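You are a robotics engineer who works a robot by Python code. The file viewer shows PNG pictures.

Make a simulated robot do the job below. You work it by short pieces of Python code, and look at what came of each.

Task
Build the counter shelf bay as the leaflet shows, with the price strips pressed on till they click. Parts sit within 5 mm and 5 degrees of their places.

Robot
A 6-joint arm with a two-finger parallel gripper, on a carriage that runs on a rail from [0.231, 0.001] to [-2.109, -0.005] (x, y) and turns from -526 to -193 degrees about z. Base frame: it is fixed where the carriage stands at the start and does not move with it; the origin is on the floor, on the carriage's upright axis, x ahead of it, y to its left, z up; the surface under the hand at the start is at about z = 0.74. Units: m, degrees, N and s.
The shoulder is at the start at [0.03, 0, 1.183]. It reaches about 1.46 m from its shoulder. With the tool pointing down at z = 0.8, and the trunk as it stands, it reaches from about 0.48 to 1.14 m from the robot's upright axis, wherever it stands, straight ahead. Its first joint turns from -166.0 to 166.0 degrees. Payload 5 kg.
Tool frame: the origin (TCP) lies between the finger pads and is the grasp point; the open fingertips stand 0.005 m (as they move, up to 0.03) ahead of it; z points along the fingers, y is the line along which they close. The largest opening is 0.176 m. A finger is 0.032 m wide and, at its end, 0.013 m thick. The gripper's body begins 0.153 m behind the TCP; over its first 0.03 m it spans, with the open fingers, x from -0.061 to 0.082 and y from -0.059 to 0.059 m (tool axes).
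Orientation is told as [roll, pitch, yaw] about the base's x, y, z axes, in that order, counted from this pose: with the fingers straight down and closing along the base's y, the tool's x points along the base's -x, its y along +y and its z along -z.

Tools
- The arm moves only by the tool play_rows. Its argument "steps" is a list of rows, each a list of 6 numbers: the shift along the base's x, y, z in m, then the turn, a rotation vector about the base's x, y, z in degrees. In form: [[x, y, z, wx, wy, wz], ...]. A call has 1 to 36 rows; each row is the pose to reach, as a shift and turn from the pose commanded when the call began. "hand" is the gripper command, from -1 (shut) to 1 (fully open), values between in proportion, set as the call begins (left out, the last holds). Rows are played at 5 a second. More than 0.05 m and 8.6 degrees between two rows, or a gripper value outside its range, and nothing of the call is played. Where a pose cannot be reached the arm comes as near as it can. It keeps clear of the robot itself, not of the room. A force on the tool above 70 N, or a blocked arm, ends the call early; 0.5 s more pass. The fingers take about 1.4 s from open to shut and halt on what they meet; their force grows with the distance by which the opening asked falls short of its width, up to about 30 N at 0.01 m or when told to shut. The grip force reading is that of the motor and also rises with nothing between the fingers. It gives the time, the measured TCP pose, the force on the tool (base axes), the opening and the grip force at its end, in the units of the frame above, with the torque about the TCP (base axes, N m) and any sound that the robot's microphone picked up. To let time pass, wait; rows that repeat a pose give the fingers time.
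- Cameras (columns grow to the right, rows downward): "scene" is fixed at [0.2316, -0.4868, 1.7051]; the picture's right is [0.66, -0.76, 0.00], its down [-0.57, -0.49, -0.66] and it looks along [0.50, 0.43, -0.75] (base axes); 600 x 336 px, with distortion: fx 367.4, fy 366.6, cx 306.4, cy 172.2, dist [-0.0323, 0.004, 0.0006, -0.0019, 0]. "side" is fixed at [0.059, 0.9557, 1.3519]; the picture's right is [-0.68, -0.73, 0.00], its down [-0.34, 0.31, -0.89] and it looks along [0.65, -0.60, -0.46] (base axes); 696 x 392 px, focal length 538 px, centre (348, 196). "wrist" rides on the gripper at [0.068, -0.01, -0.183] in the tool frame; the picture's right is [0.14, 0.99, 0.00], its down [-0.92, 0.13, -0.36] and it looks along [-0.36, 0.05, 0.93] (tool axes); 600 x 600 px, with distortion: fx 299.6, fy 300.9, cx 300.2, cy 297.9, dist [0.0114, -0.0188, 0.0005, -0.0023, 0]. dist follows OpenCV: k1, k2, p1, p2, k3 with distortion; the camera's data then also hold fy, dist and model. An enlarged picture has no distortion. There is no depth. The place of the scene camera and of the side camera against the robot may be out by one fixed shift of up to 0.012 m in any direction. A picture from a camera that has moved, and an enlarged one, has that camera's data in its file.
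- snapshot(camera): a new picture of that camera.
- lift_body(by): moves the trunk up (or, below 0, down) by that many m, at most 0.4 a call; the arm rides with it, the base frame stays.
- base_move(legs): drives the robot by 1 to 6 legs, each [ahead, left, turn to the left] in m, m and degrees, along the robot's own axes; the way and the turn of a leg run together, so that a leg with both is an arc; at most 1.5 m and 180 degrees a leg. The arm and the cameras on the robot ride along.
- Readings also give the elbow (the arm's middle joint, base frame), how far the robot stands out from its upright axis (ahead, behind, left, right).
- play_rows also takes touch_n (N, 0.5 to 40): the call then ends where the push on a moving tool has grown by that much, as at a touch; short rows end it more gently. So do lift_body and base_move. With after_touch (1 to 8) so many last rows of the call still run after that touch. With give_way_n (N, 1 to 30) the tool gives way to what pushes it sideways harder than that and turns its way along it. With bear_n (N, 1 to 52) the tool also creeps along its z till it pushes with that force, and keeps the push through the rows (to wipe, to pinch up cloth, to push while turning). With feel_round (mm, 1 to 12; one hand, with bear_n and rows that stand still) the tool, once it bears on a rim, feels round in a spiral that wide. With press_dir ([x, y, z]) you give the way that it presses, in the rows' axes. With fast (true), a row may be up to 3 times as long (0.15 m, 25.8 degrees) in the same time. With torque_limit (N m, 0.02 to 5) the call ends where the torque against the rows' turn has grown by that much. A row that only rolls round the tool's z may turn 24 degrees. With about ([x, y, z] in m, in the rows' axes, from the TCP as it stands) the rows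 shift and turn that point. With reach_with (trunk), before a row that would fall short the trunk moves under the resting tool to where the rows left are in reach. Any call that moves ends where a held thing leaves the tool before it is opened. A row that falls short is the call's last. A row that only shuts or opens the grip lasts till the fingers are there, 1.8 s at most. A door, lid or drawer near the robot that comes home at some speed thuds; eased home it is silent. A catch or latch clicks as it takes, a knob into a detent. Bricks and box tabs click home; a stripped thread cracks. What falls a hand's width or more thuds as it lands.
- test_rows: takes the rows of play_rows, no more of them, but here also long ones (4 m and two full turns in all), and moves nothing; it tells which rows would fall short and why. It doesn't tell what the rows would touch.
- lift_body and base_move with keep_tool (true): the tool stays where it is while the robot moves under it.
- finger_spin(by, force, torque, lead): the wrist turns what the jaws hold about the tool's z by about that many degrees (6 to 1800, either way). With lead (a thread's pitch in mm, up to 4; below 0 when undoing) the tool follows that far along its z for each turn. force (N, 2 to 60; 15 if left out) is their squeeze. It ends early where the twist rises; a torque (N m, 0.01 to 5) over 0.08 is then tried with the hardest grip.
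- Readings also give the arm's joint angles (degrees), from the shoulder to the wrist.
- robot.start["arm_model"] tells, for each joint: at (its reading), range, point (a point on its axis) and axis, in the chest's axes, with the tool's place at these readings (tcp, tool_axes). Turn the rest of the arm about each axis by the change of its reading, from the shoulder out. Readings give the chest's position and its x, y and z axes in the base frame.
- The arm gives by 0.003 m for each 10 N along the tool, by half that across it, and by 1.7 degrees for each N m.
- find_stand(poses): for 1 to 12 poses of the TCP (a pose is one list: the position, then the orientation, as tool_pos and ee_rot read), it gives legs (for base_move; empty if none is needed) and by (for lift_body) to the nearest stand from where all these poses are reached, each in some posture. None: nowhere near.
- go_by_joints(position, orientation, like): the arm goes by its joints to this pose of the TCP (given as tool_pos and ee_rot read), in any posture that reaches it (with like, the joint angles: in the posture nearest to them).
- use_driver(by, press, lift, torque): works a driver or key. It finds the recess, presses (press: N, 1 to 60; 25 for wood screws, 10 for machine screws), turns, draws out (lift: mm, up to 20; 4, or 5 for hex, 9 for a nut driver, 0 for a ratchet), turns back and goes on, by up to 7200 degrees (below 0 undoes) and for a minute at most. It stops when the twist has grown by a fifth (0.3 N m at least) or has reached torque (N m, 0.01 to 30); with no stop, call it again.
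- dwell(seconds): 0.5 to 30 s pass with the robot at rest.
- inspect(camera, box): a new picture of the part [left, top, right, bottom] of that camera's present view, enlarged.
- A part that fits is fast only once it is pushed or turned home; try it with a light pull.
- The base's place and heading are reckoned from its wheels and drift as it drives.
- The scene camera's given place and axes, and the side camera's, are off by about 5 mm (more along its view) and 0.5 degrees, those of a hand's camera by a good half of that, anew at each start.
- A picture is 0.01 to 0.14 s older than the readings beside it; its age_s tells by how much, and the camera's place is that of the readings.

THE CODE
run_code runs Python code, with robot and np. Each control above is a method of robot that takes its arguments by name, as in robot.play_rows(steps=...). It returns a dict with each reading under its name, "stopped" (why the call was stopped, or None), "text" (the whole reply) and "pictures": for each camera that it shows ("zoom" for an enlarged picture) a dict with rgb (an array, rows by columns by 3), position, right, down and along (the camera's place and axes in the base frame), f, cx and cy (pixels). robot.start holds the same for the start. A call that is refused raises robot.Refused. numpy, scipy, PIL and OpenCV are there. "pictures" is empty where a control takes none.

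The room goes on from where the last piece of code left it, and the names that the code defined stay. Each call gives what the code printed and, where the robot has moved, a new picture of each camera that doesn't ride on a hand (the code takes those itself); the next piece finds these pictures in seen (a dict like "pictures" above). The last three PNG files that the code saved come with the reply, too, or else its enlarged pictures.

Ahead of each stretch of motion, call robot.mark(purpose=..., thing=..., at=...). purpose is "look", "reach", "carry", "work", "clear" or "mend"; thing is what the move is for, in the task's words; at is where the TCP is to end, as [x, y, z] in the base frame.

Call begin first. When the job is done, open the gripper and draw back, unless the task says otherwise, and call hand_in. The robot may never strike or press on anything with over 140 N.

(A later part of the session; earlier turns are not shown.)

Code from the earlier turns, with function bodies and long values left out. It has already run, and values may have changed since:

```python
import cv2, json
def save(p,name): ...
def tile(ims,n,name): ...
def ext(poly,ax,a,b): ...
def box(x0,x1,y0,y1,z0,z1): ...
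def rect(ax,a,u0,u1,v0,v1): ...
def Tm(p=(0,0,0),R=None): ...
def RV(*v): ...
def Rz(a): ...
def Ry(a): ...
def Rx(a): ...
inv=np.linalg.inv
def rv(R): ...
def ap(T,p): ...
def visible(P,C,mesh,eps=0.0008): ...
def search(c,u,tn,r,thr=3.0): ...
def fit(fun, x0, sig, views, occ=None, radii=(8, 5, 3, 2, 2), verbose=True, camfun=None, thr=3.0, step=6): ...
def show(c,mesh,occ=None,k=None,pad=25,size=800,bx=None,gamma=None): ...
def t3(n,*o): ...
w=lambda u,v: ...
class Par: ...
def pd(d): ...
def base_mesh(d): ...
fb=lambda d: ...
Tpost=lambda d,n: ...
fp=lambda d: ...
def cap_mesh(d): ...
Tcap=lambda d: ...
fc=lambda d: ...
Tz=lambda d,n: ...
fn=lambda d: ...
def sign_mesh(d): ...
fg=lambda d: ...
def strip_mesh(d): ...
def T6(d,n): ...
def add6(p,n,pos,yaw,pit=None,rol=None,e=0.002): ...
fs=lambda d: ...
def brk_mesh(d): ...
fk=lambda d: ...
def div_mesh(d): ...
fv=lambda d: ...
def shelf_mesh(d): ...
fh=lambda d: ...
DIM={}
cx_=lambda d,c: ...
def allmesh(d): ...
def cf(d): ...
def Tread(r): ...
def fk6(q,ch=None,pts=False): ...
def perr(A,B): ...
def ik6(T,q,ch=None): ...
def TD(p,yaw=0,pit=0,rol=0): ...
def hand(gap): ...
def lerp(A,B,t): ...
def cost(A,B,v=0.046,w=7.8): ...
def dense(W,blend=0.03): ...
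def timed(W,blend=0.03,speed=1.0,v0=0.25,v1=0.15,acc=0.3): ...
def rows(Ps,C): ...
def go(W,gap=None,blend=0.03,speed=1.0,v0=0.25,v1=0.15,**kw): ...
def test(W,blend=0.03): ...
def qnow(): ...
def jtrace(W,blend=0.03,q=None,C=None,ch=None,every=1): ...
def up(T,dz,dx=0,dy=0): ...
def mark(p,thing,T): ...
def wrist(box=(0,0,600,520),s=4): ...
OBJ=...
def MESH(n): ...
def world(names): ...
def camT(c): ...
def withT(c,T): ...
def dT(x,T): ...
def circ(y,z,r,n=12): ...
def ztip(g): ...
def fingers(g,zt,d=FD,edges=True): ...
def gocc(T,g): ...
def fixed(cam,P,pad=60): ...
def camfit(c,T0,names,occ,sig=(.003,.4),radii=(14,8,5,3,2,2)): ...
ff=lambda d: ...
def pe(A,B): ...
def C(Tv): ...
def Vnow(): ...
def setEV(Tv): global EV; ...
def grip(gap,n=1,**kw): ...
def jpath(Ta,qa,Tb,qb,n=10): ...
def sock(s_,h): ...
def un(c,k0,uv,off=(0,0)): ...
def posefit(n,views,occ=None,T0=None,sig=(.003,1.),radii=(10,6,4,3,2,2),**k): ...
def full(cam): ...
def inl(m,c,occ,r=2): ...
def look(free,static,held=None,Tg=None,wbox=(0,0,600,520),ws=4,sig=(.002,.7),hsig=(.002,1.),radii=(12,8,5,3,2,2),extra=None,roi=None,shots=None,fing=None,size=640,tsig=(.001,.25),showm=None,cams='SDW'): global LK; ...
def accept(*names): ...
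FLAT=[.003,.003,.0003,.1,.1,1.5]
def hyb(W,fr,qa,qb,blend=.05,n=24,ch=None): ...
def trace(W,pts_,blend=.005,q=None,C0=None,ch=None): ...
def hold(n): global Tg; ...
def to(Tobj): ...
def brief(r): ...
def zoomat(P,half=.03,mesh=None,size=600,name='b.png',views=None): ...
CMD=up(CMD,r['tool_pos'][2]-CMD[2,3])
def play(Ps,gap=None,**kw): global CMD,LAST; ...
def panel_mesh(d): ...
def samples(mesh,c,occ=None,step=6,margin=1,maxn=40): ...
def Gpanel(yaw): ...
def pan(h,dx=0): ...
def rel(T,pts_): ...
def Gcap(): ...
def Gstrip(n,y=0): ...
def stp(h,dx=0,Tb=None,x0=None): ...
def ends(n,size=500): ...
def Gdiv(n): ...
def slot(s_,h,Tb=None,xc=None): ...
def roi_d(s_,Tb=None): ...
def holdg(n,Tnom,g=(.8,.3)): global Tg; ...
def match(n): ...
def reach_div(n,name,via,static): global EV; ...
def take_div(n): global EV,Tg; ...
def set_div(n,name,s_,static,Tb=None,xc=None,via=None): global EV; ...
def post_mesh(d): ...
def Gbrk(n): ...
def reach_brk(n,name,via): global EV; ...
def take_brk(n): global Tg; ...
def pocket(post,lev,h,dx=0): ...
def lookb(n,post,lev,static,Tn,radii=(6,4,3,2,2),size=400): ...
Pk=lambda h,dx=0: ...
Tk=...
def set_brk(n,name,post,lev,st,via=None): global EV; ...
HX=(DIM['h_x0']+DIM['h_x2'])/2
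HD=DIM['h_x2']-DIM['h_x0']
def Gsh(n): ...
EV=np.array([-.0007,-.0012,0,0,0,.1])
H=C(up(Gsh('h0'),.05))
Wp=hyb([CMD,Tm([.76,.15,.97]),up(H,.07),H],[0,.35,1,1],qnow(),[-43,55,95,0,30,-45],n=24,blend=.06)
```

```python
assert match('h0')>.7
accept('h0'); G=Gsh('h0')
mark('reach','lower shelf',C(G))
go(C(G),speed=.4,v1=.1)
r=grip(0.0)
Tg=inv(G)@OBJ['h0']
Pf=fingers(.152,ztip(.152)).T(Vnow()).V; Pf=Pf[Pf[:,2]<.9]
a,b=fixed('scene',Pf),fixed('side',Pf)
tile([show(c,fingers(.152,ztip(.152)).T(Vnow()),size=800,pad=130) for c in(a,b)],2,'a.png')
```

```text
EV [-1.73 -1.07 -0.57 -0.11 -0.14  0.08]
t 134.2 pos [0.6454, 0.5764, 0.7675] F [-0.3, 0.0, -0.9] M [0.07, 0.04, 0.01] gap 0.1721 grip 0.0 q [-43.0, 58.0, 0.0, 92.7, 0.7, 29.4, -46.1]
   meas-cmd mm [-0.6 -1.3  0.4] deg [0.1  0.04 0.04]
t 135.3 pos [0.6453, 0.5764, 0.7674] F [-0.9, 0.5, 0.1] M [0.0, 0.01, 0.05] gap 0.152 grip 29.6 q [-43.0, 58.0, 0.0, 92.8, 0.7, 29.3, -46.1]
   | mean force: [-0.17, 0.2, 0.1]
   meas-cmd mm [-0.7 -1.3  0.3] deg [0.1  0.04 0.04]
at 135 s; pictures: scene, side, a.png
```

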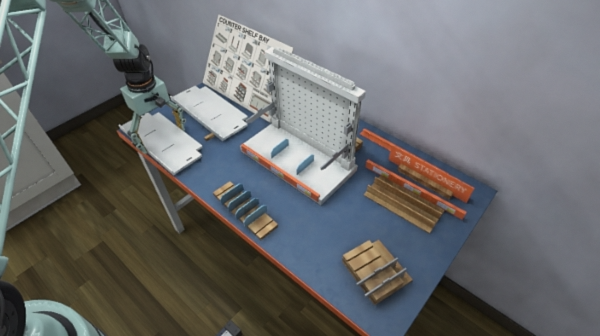

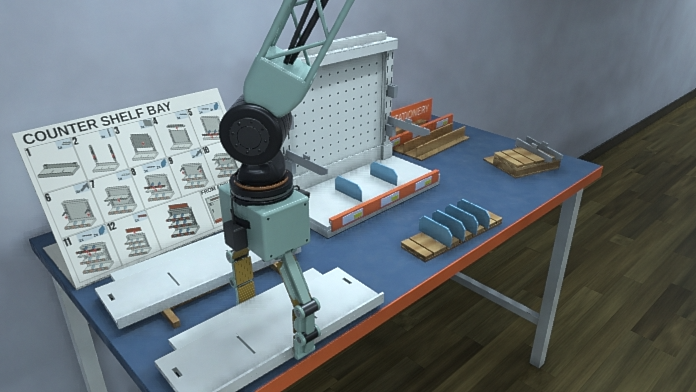

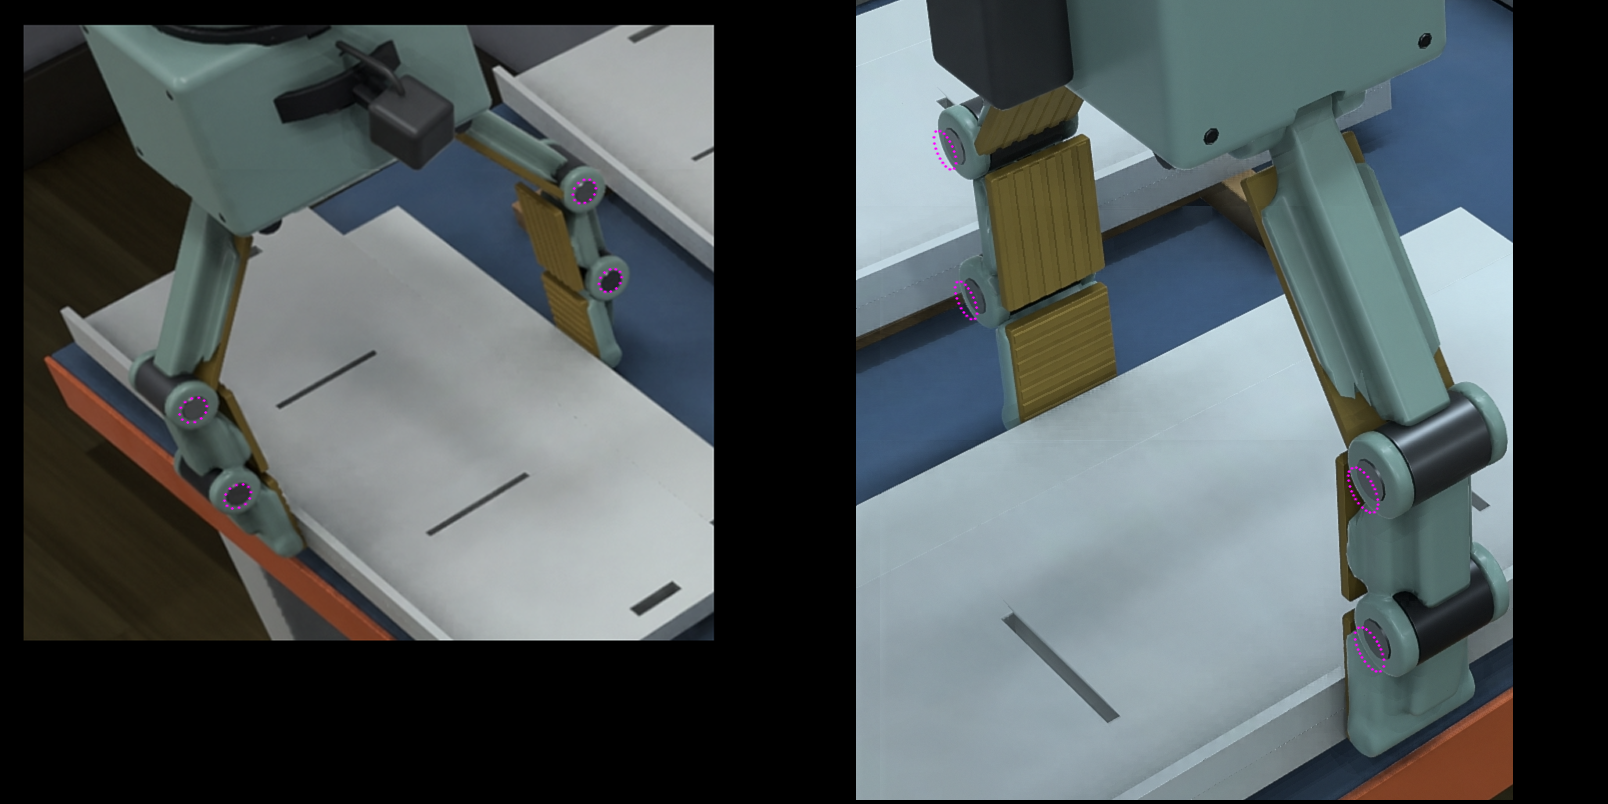

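```python
def rest(ks,d,dh=0):
    Bi=inv(OBJ['base'])
    P1=np.mean([ap(Bi@OBJ[k],[-.08,0,DIM['k_th']]) for k in ks],0); P2=np.mean([ap(Bi@OBJ[k],[-.138,0,0]) for k in ks],0)
    th=np.arctan2(P1[2]-P2[2],P1[0]-P2[0]); XU=P1[0]+.01-d
    U=np.array([XU,P1[1],P1[2]+(XU-P1[0])*np.tan(th)+dh]); R=Ry(-np.degrees(th))
    return OBJ['base']@Tm(U+R@[0,0,DIM['h_t']],R)
def seat(ks):
    T=lerp(OBJ[ks[0]],OBJ[ks[1]],.5); R=OBJ['base'][:3,:3]@Ry(rv(inv(OBJ['base'])@T)[1])
    return Tm(ap(T,[-.07,0,DIM['h_t']]),R)
def knuck(Tt,g):
    pts_=[[0,s_*(g/2+y),ztip(g)-z] for s_ in(-1,1) for y,z in((.0182,.047),(.0194,.0973))]
    P=ap(inv(OBJ['base'])@Tt,pts_); P=P[P[:,0]>P[:,0].mean()]; return np.round(P[:,[0,2]]+[.013,0],4)
KS=['k0','k1']
print(rv(rest(KS,.0225)),knuck(rest(KS,.0225)@inv(Tg),.160))
assert .149<r['finger_gap']<.155
mark('carry','lower shelf',to(rest(KS,.0225)))
EV=np.array([-.001,-.0015,0,0,0,.05])
Wp=[up(CMD,.11),to(rest(KS,.14,.06)),to(rest(KS,.07,.03)),to(rest(KS,.026,.010))]
Wp[1]=Tm(Wp[1][:3,3]+[0,.05,0],lerp(Wp[0],Wp[1],.6)[:3,:3])
trace(Wp,[ap(Tg,[.073,-.144,-.01]),ap(Tg,[-.079,-.18,-.01])],blend=[.05,.06,.03]); test(Wp,[.05,.06,.03])
```

```text
[ 0.004  -9.7942  0.0467] [[-0.0068  0.1889]
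 [-0.0142  0.2387]]
[0.646 0.578 0.785] [array([0.718, 0.432, 0.773]), array([0.565, 0.4  , 0.774])] [-43.  57.  93.   0.  30. -46.] 
[0.646 0.578 0.817] [array([0.718, 0.432, 0.805]), array([0.565, 0.4  , 0.805])] [-43.  54.  93.   0.  32. -46.] 
[0.648 0.571 0.859] [array([0.72 , 0.425, 0.848]), array([0.567, 0.393, 0.848])] [-43.  51.  94.   0.  35. -46.] 
[0.657 0.535 0.884] [array([0.73 , 0.389, 0.873]), array([0.577, 0.357, 0.872])] [-41.  49.  97.  -0.  34. -48.] 
[0.668 0.492 0.892] [array([0.741, 0.346, 0.882]), array([0.589, 0.314, 0.879])] [-38.  47. 100.  -1.  32. -50.] 
[0.68  0.449 0.9  ] [array([0.753, 0.303, 0.891]), array([0.601, 0.27 , 0.886])] [-35.  45. 103.  -2.  30. -52.] 
[0.691 0.405 0.908] [array([0.765, 0.26 , 0.899]), array([0.612, 0.227, 0.893])] [-32.  44. 105.  -3.  29. -55.] 
[0.703 0.362 0.915] [array([0.777, 0.217, 0.908]), array([0.624, 0.183, 0.899])] [-29.  42. 107.  -3.  27. -57.] 
[0.714 0.318 0.923] [array([0.788, 0.173, 0.916]), array([0.636, 0.14 , 0.906])] [-26.  41. 109.  -4.  26. -60.] 
[0.726 0.275 0.931] [array([0.8  , 0.13 , 0.925]), array([0.648, 0.096, 0.913])] [-22.  40. 110.  -4.  25. -64.] 
[0.737 0.232 0.938] [array([0.812, 0.087, 0.933]), array([0.66 , 0.053, 0.92 ])] [-19.  39. 111.  -4.  25. -67.] 
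[0.755 0.19  0.943] [array([0.83 , 0.045, 0.939]), array([0.678, 0.011, 0.923])] [-15.  39. 111.  -4.  24. -71.] 
[0.782 0.158 0.939] [array([0.858, 0.013, 0.938]), array([ 0.708, -0.022,  0.918])] [-13.  40. 110.  -4.  23. -73.] 
[0.811 0.139 0.932] [array([ 0.888, -0.005,  0.933]), array([ 0.737, -0.041,  0.909])] [-11.  41. 108.  -5.  22. -75.] 
[0.836 0.131 0.925] [array([ 0.913, -0.013,  0.927]), array([ 0.763, -0.049,  0.901])] [-10.  43. 105.  -4.  22. -76.] 
[0.854 0.13  0.92 ] [array([ 0.931, -0.014,  0.922]), array([ 0.781, -0.05 ,  0.896])] [-10.  44. 103.  -4.  23. -77.] 
[0.865 0.13  0.917] [array([ 0.941, -0.014,  0.919]), array([ 0.792, -0.05 ,  0.893])] [ -9.  45. 102.  -4.  24. -77.] 
17 every row is in reach
at 135 s; pictures: scene, side
```

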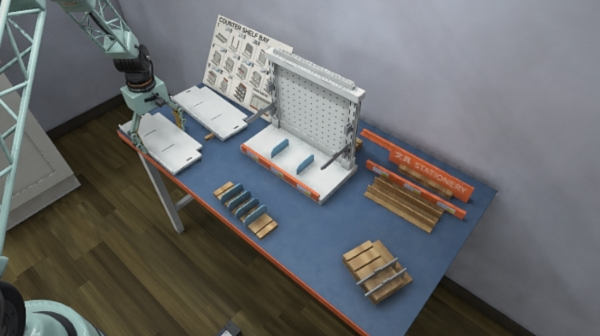

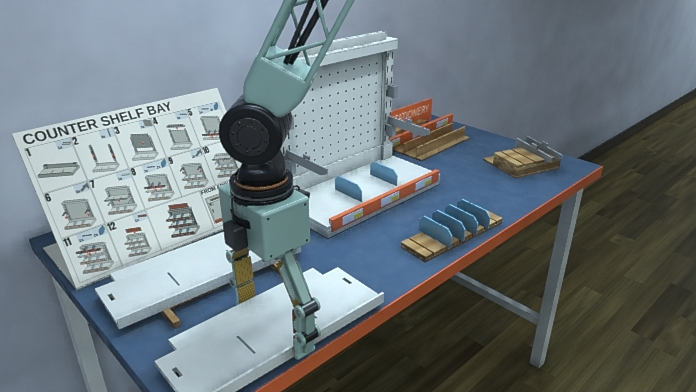

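```python
r=go(Wp,blend=[.05,.06,.03],speed=.85,v0=.12,v1=.06)
kwh=dict(hsig=(.002,1.),wbox=(0,0,600,520),tsig=(.001,.2))
L=look([],['base','A','B','panel','k0','k1','s1'],held='h0',Tg=Tg,radii=(12,8,5,3,2,2),**kwh)
print(pe(rest(KS,.026,.010),L['P']['h0']),knuck(L['Tt'],.160))
```

```text
t 139.9 pos [0.8637, 0.1293, 0.917] F [0.8, 0.7, -4.0] M [0.0, 0.03, 0.03] gap 0.152 grip 29.7 q [-9.4, 44.8, 0.0, 101.6, -3.6, 23.9, -77.4]
   meas-cmd mm [-0.8 -1.1 -0.2] deg [ 0.1   0.09 -0.1 ]
 fit: [('846/1117', 0.4), ('825/1177', 0.5), ('453/750', 0.35)]
  tool V [0.8636 0.129  0.9166] vs prior [-0.28  1.24 -0.49  0.11 -0.06 -0.05] sd [0.07 0.07 0.08 0.03 0.07 0.02]
   h0 d [-0.02  0.51 -1.   -0.22 -0.35  0.01] sd [0.05 0.04 0.05 0.03 0.08 0.02] match ['264/344', '328/391', '343/429']
   static base ['126/150', '115/145', '-'];   static A ['-', '233/297', '118/200'];   static B ['240/347', '52/112', '7/31'];   static panel ['68/70', '63/79', '54/82'];   static k0 ['-', '71/77', '2/8'];   static k1 ['30/37', '-', '-'];   static s1 ['168/168', '73/76', '-'];
[ 0.05  0.63 -1.58 -0.05 -0.35 -0.12] [[-0.0102  0.1977]
 [-0.0176  0.2475]]
at 140 s; pictures: scene, side, a.png
```

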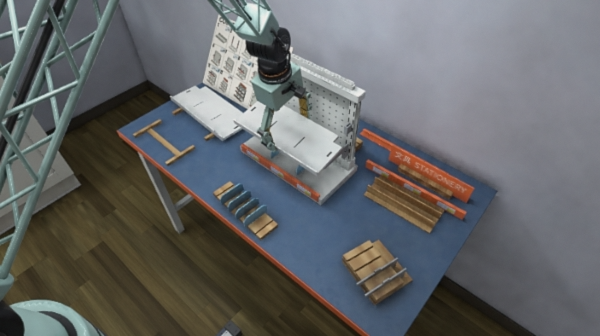

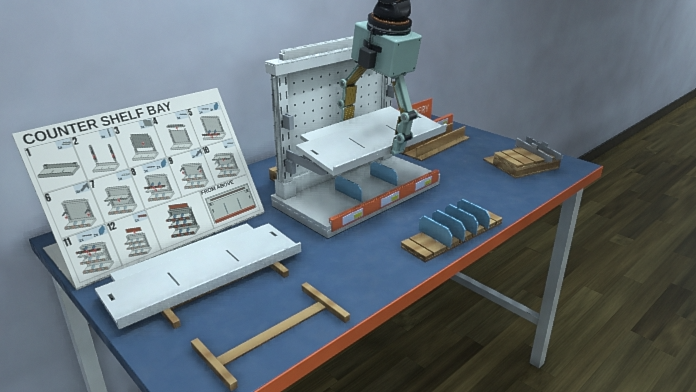

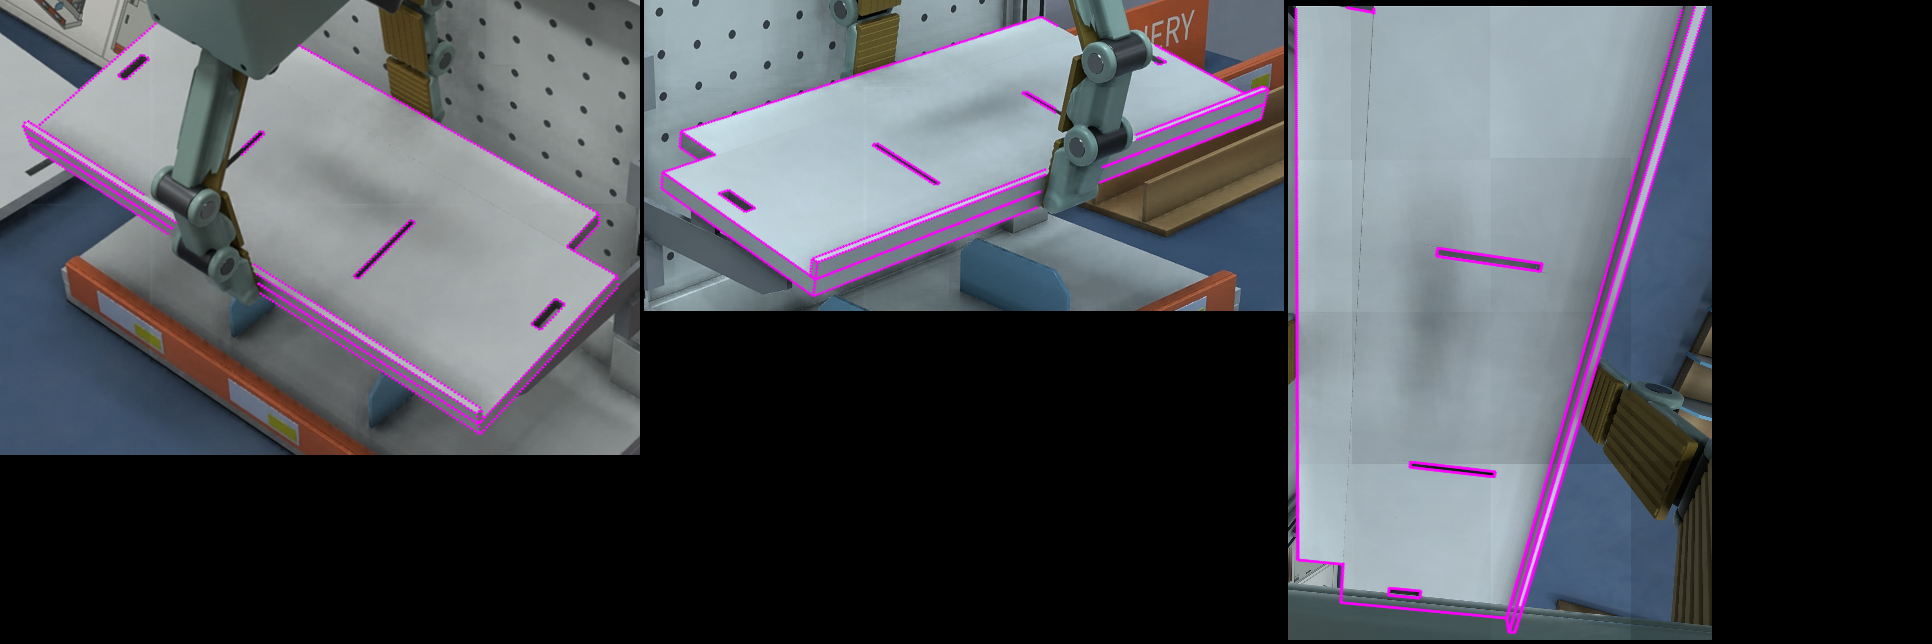

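```python
holdg('h0',rest(KS,.026,.010),(.9,.5))
r=go([to(rest(KS,.0225,.004)),to(rest(KS,.0225,-.004))],blend=.002,speed=.1,v0=.04,v1=.04,touch_n=4.5)
L=look([],['base','A','B','panel','k0','k1','s1'],held='h0',Tg=Tg,radii=(6,4,3,2,2),size=400,**kwh)
e_=pe(rest(KS,.0225),L['P']['h0']); print(e_,knuck(L['Tt'],.160))
hold('h0')
assert abs(e_[2])<1.5 and abs(e_[1])<1.3
r=grip(.1595)
kwf=dict(wbox=(0,0,600,520),tsig=(.001,.2),sig=(.003,1.))
L=look(['h0'],['base','A','B','panel','k0','k1','s1'],radii=(12,8,5,3,2,2),fing=False,**kwf)
print(pe(rest(KS,.0225),L['P']['h0']))
```

```text
EV [-0.94 -1.38 -0.58  0.17 -0.   -0.08]
t 141.3 pos [0.8679, 0.1298, 0.9083] F [-0.9, 0.4, -1.9] M [0.0, 0.07, 0.06] gap 0.152 grip 29.8 q [-9.3, 45.7, 0.0, 101.0, -3.4, 23.9, -77.6]
   | stopped in row 3: the force on the tool changed by as much as was asked; the commanded pose now lies on the row's line, as far along as the tool got
   meas-cmd mm [-0.1  0.   0. ] deg [ 0.18  0.12 -0.06]
 fit: [('819/1154', 0.46), ('775/1194', 0.51), ('439/707', 0.34)]
  tool V [0.867  0.1289 0.9082] vs prior [-0.81  1.01  0.12  0.06 -0.03 -0.08] sd [0.08 0.08 0.09 0.04 0.07 0.03]
   h0 d [ 0.03  0.09  0.02 -0.07 -0.14 -0.05] sd [0.04 0.04 0.05 0.03 0.08 0.02] match ['258/343', '338/391', '317/429']
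   static base ['138/157', '98/131', '-'];   static A ['-', '212/346', '98/170'];   static B ['208/374', '30/96', '1/2'];   static panel ['57/68', '42/82', '37/91'];   static k0 ['-', '43/53', '9/12'];   static k1 ['28/34', '-', '1/3'];   static s1 ['178/178', '92/95', '-'];
[-0.03  0.55 -0.57 -0.   -0.1  -0.12] [[-0.0067  0.189 ]
 [-0.0138  0.2388]]
EV [-1.   -0.92 -0.11  0.24  0.04 -0.15]
t 142.2 pos [0.8679, 0.1298, 0.9083] F [0.3, -0.2, 0.1] M [0.0, -0.02, -0.02] gap 0.1595 grip 0.0 q [-9.3, 45.7, 0.0, 101.0, -3.4, 23.9, -77.6]
   | mean force: [0.13, 0.0, -0.45]
   meas-cmd mm [-0.1  0.   0. ] deg [ 0.18  0.12 -0.06]
 fit: [('810/1132', 0.45), ('757/1204', 0.54), ('433/716', 0.36)]
  tool V [0.867  0.1289 0.9082] vs prior [-0.75  0.86 -0.02  0.02 -0.03 -0.06] sd [0.08 0.08 0.09 0.04 0.07 0.02]
   h0 d [-0.03  0.06 -0.23  0.    0.13 -0.  ] sd [0.07 0.07 0.07 0.02 0.05 0.03] match ['263/349', '335/394', '320/431']
   static base ['134/153', '102/130', '-'];   static A ['-', '209/346', '99/170'];   static B ['190/347', '28/102', '1/3'];   static panel ['58/70', '42/84', '40/94'];   static k0 ['-', '45/53', '7/12'];   static k1 ['28/34', '-', '1/5'];   static s1 ['178/178', '92/95', '-'];
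[-0.07  0.6  -0.8   0.    0.03 -0.12]
at 142 s; pictures: scene, side, a.png
```

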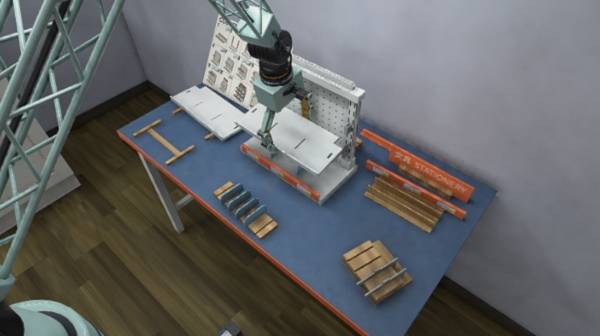

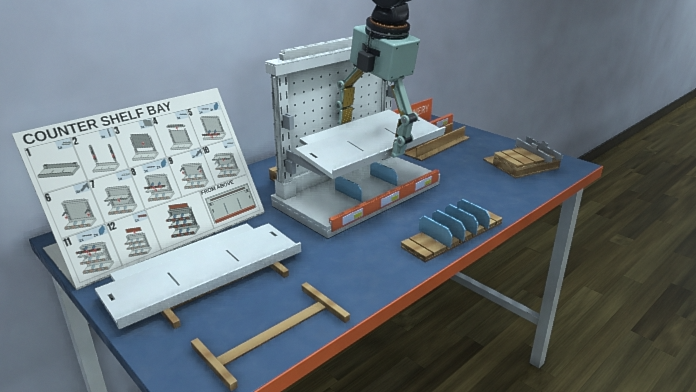

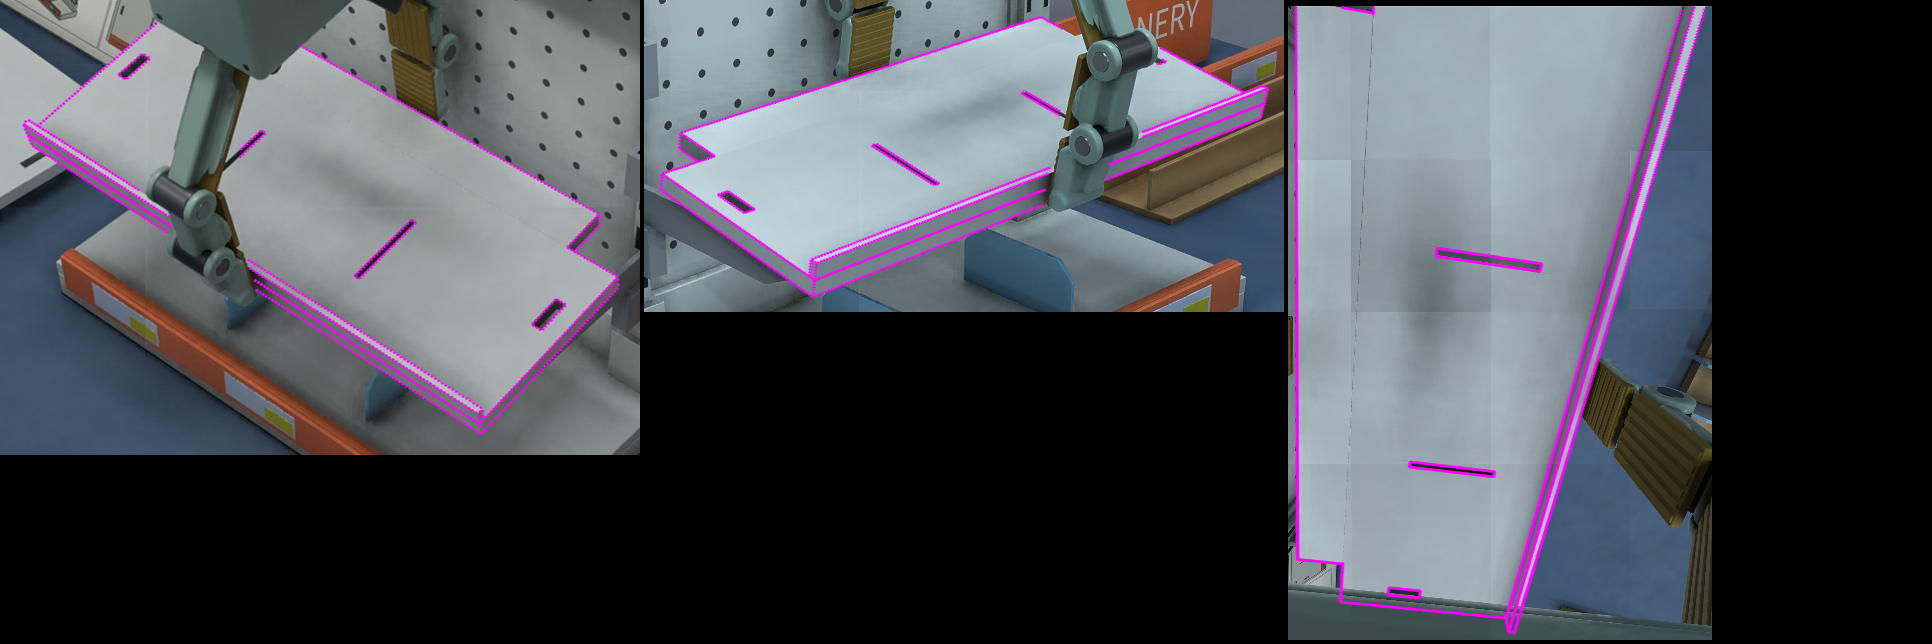

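```python
accept('h0')
def pushpose(Tsh,off): return Tsh@TD([DIM['h_x0']-off+.012,0,.0037+ztip(.024)],90)
Ts_=OBJ['h0']; nrm=Ts_[:3,2]
def along(T,v): return Tm(T[:3,3]+v,T[:3,:3])
mark('reach','lower shelf',C(pushpose(Ts_,.004)))
go([along(CMD,nrm*.02),along(CMD,nrm*.04+[-.008,0,0])],blend=.01,speed=.4,v0=.15,v1=.3)
Pp=C(pushpose(Ts_,.004))
go([along(Pp,nrm*.024+Ts_[:3,0]*.0),along(Pp,nrm*.016)],gap=.024,blend=.005,speed=.3,v0=.25,v1=.1)
L=look(['h0','A','B'],['base','s1'],radii=(8,5,3,2,2),roi=ap(OBJ['base'],[[0,.19,.3],[0,-.19,.3]]),**kwf)
print(pe(rest(KS,.0225),L['P']['h0']),pe(sock(1,0),L['P']['A']),pe(sock(-1,0),L['P']['B']))
```

```text
EV [-0.96 -0.89 -0.07  0.22  0.06 -0.15]
t 143.2 pos [0.8526, 0.1303, 0.947] F [0.3, 0.0, -1.0] M [-0.02, 0.09, 0.0] gap 0.1595 grip 0.1 q [-9.5, 42.2, 0.0, 102.6, -3.3, 25.6, -77.6]
   meas-cmd mm [-0.6  0.5 -0.7] deg [ 0.18  0.02 -0.06]
t 144.8 pos [0.7914, 0.1295, 0.9416] F [-0.4, -0.4, 0.5] M [-0.02, -0.06, -0.01] gap 0.0247 grip 0.1 q [-10.5, 39.2, 0.0, 111.3, -5.8, 19.9, -74.1]
   meas-cmd mm [-1.5 -1.  -1.1] deg [ 0.02 -0.08 -0.18]
 fit: [('928/1165', 0.18), ('1211/1517', 0.26), ('468/749', 0.49)]
  tool V [0.7906 0.1299 0.9423] vs prior [-1.21  1.71  0.34 -0.03 -0.05  0.04] sd [0.12 0.11 0.13 0.04 0.04 0.02]
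   h0 d [-0.28  0.11  0.06  0.02  0.03  0.09] sd [0.09 0.08 0.07 0.02 0.05 0.03] match ['227/315', '325/408', '257/295']
   A d [ 0.15  0.21 -0.42  0.21 -0.09  0.08] sd [1.22 0.88 0.85 0.19 0.26 0.33] match ['-', '520/596', '-']
   B d [-0.03 -0.29  0.27 -0.07 -0.28 -0.37] sd [0.34 0.27 0.23 0.1  0.13 0.42] match ['375/467', '15/16', '46/105']
   static base ['139/157', '216/260', '4/4'];   static s1 ['178/178', '183/188', '204/258'];
[-0.34  0.71 -0.74  0.02  0.06 -0.03] [ 0.15  0.25 -0.39  0.22 -0.09  0.1 ] [-0.09 -0.2   0.26 -0.05 -0.27 -0.26]
at 145 s; pictures: scene, side, a.png
```

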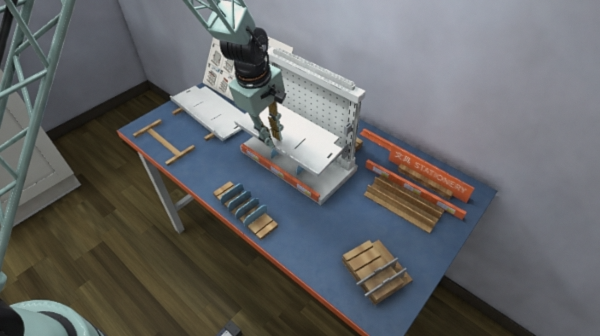

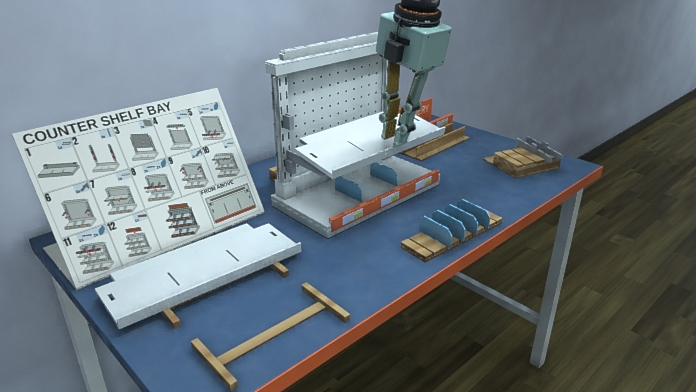

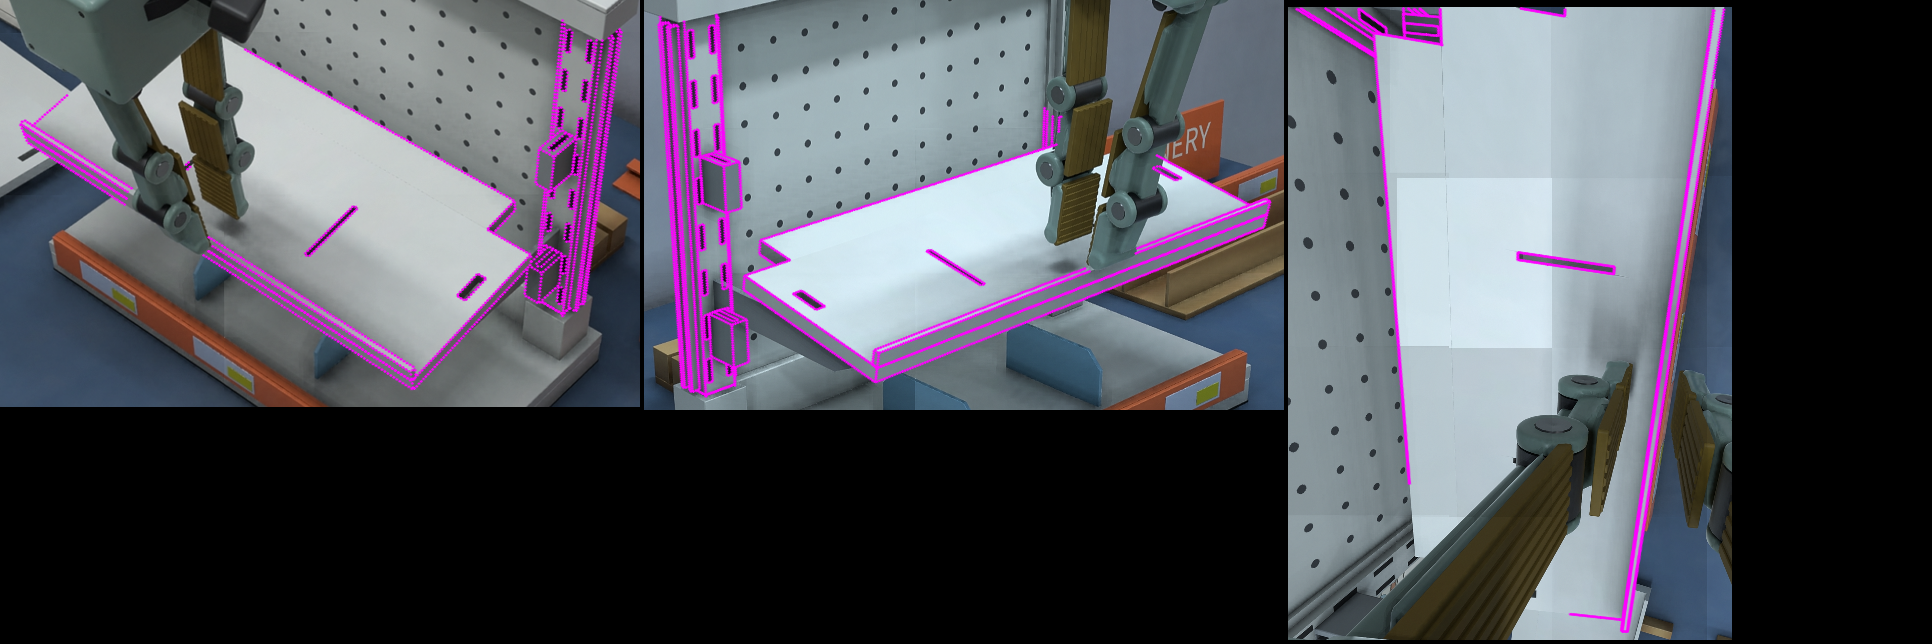

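```python
accept('h0')
def riding(ks,d,sag=-.0008):
    Bi=inv(OBJ['base'])
    Pt=np.mean([ap(Bi@OBJ[k],[-.07,0,DIM['k_th']]) for k in ks],0); P2=np.mean([ap(Bi@OBJ[k],[-.138,0,0]) for k in ks],0)
    th=np.arctan2(Pt[2]-P2[2],Pt[0]-d+.011-P2[0]); XU=Pt[0]-d
    U=np.array([XU,Pt[1],P2[2]+(XU-P2[0])*np.tan(th)+sag]); R=Ry(-np.degrees(th))
    return OBJ['base']@Tm(U+R@[0,0,DIM['h_t']],R)
def dy(T,v): return Tm(T[:3,3]+[0,v,0],T[:3,:3])
Ts_=OBJ['h0']
go([C(pushpose(Ts_,.003))],speed=.2,v0=.08,v1=.08)
mark('work','lower shelf',C(pushpose(riding(KS,0),0)))
r=go([C(pushpose(Ts_,0)),C(dy(pushpose(riding(KS,.010),0),.0003)),C(pushpose(riding(KS,-.0003),0))],blend=.002,speed=.1,v0=.06,v1=.03,touch_n=7)
OBJ['h0']=seat(KS)
L=look(['h0'],['base','s1'],radii=(12,8,5,3,2,2),roi=ap(OBJ['base'],[[0,.19,.2],[0,-.19,.2]]),**kwf)
print(pe(seat(KS),L['P']['h0']),match('h0'))
```

```text
EV [-2.23 -0.61 -0.34  0.08 -0.08 -0.13]
t 145.8 pos [0.7986, 0.1303, 0.9265] F [0.2, -1.2, -0.1] M [0.02, -0.06, 0.02] gap 0.0247 grip 0.1 q [-10.4, 40.6, 0.0, 110.8, -5.9, 19.1, -74.1]
   meas-cmd mm [ 1.   0.1 -1. ] deg [-0.04 -0.14 -0.24]
t 147.7 pos [0.8243, 0.1288, 0.931] F [-0.7, -0.6, -0.2] M [-0.04, -0.05, 0.0] gap 0.0247 grip 0.0 q [-9.8, 42.4, 0.0, 104.6, -3.1, 26.1, -77.8]
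   meas-cmd mm [-0.8 -0.6 -0.9] deg [-0.12  0.21  0.02]
 fit: [('538/675', 0.18), ('493/664', 0.25), ('412/551', 0.38)]
  tool V [0.8237 0.1294 0.9316] vs prior [-0.29  1.92  0.41 -0.09  0.18  0.23] sd [0.12 0.11 0.14 0.04 0.05 0.03]
   h0 d [ 0.14  0.24 -0.18  0.01 -0.28  0.26] sd [0.1  0.09 0.07 0.02 0.05 0.03] match ['226/309', '316/379', '318/357']
   static base ['134/167', '123/171', '2/5'];   static s1 ['151/151', '63/66', '99/102'];
[ 0.14  0.24 -0.18  0.01 -0.28  0.26] 0.8229665071770335
at 148 s; pictures: scene, side, a.png
```

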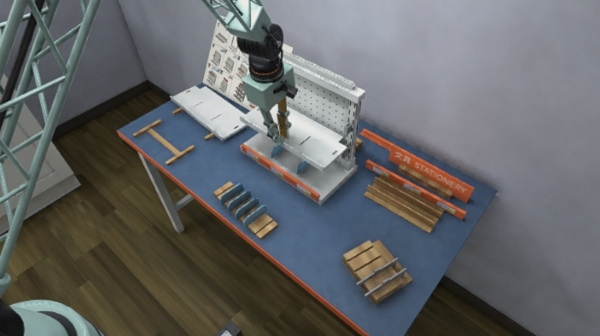

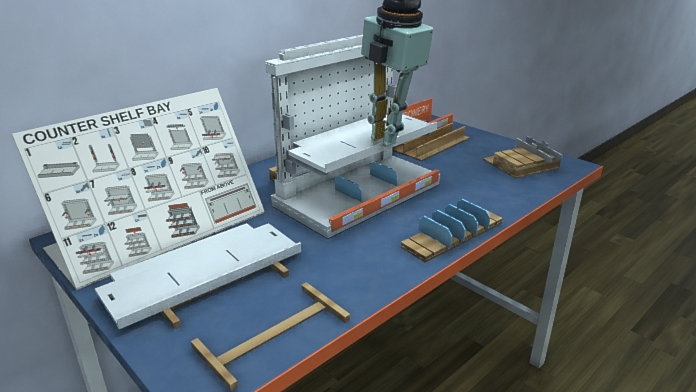

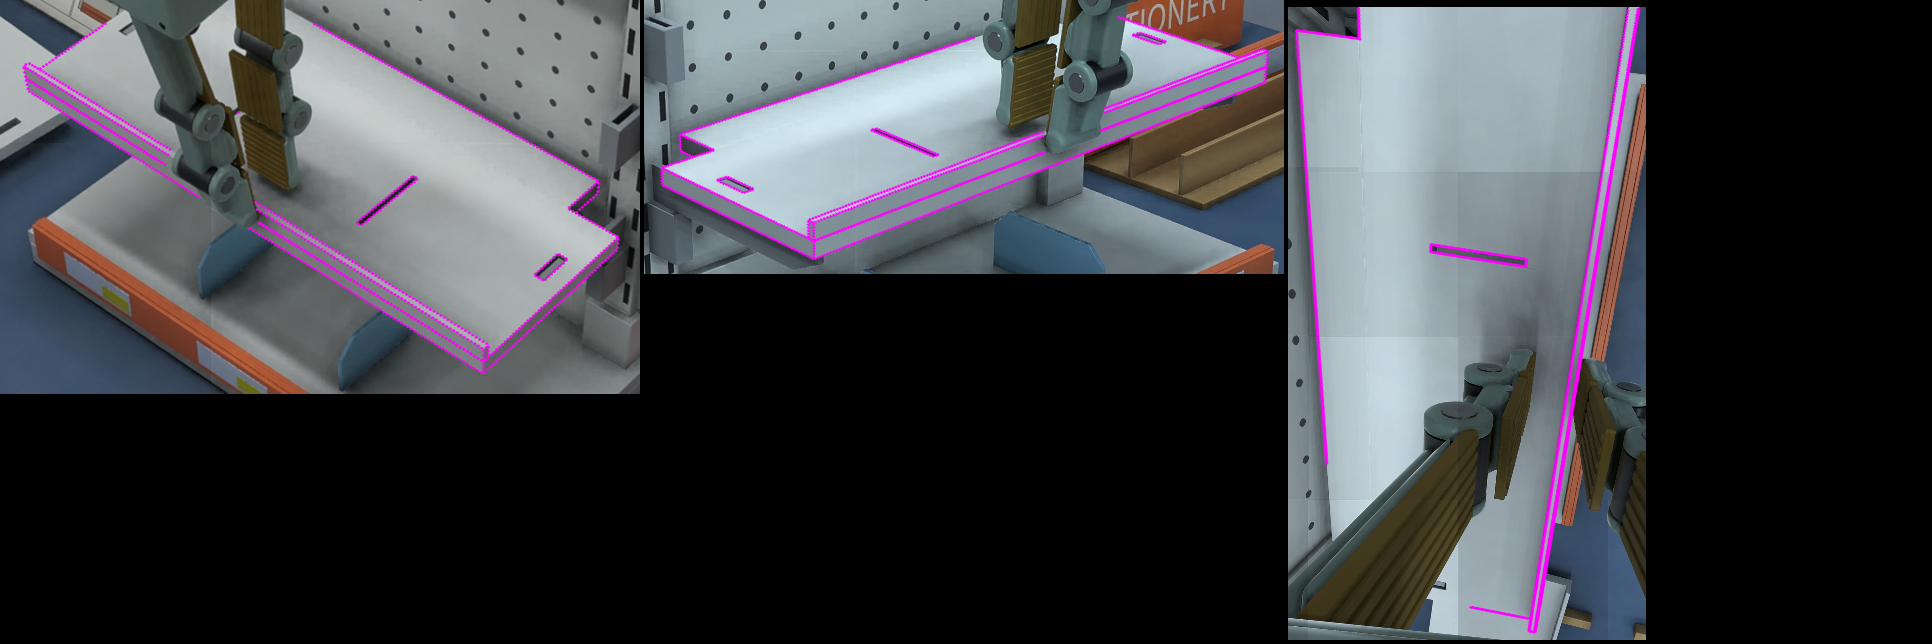

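```python
accept('h0')
EV=np.array([-.001,-.0012,-.0012,0.05,0.1,0.05])
Hs=C(up(Gstrip('s2'),.035))
mark('clear','lower shelf',up(CMD,.04))
Wp=[up(CMD,.045,-.004),Tm([.87,-.14,.98],lerp(CMD,Hs,.5)[:3,:3]),up(Hs,.09),Hs]
mark('reach','second price strip',C(Gstrip('s2')))
go(Wp,blend=[.02,.08,.05],gap=.025)
L=look(['s2'],['base','sign','k2','k3'],sig=(.002,.7)); print(match('s2'))
Wstrip3b=L['views'][2]
save(cv2.resize(L['shots'][2]['rgb'],None,fx=.5,fy=.5,interpolation=cv2.INTER_AREA),'b.png')
```

```text
EV [-1.41 -0.09 -0.26 -0.13  0.28  0.19]
t 151.4 pos [1.0433, -0.256, 0.8351] F [-0.6, 0.2, 0.9] M [-0.02, -0.01, 0.03] gap 0.0247 grip 0.1 q [14.2, 68.4, 0.0, 53.9, 0.2, 57.0, -106.5]
   meas-cmd mm [-0.9  0.3  0.1] deg [ 0.06 -0.08 -0.1 ]
 fit: [('380/427', 0.18), ('159/229', 0.43), ('265/457', 0.37)]
  tool V [ 1.0434 -0.2568  0.8347] vs prior [-0.09  1.21  0.07  0.09 -0.34  0.13] sd [0.15 0.17 0.2  0.06 0.12 0.02]
   s2 d [ 0.25 -0.04 -0.16  0.14 -0.06  0.11] sd [0.09 0.19 0.15 0.06 0.31 0.03] match ['225/225', '60/86', '123/127']
   static base ['31/32', '52/59', '67/149'];   static sign ['99/134', '34/36', '59/93'];   static k2 ['-', '-', '-'];   static k3 ['-', '-', '-'];
0.9315068493150684
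at 151 s; pictures: scene, side, a.png, b.png
```

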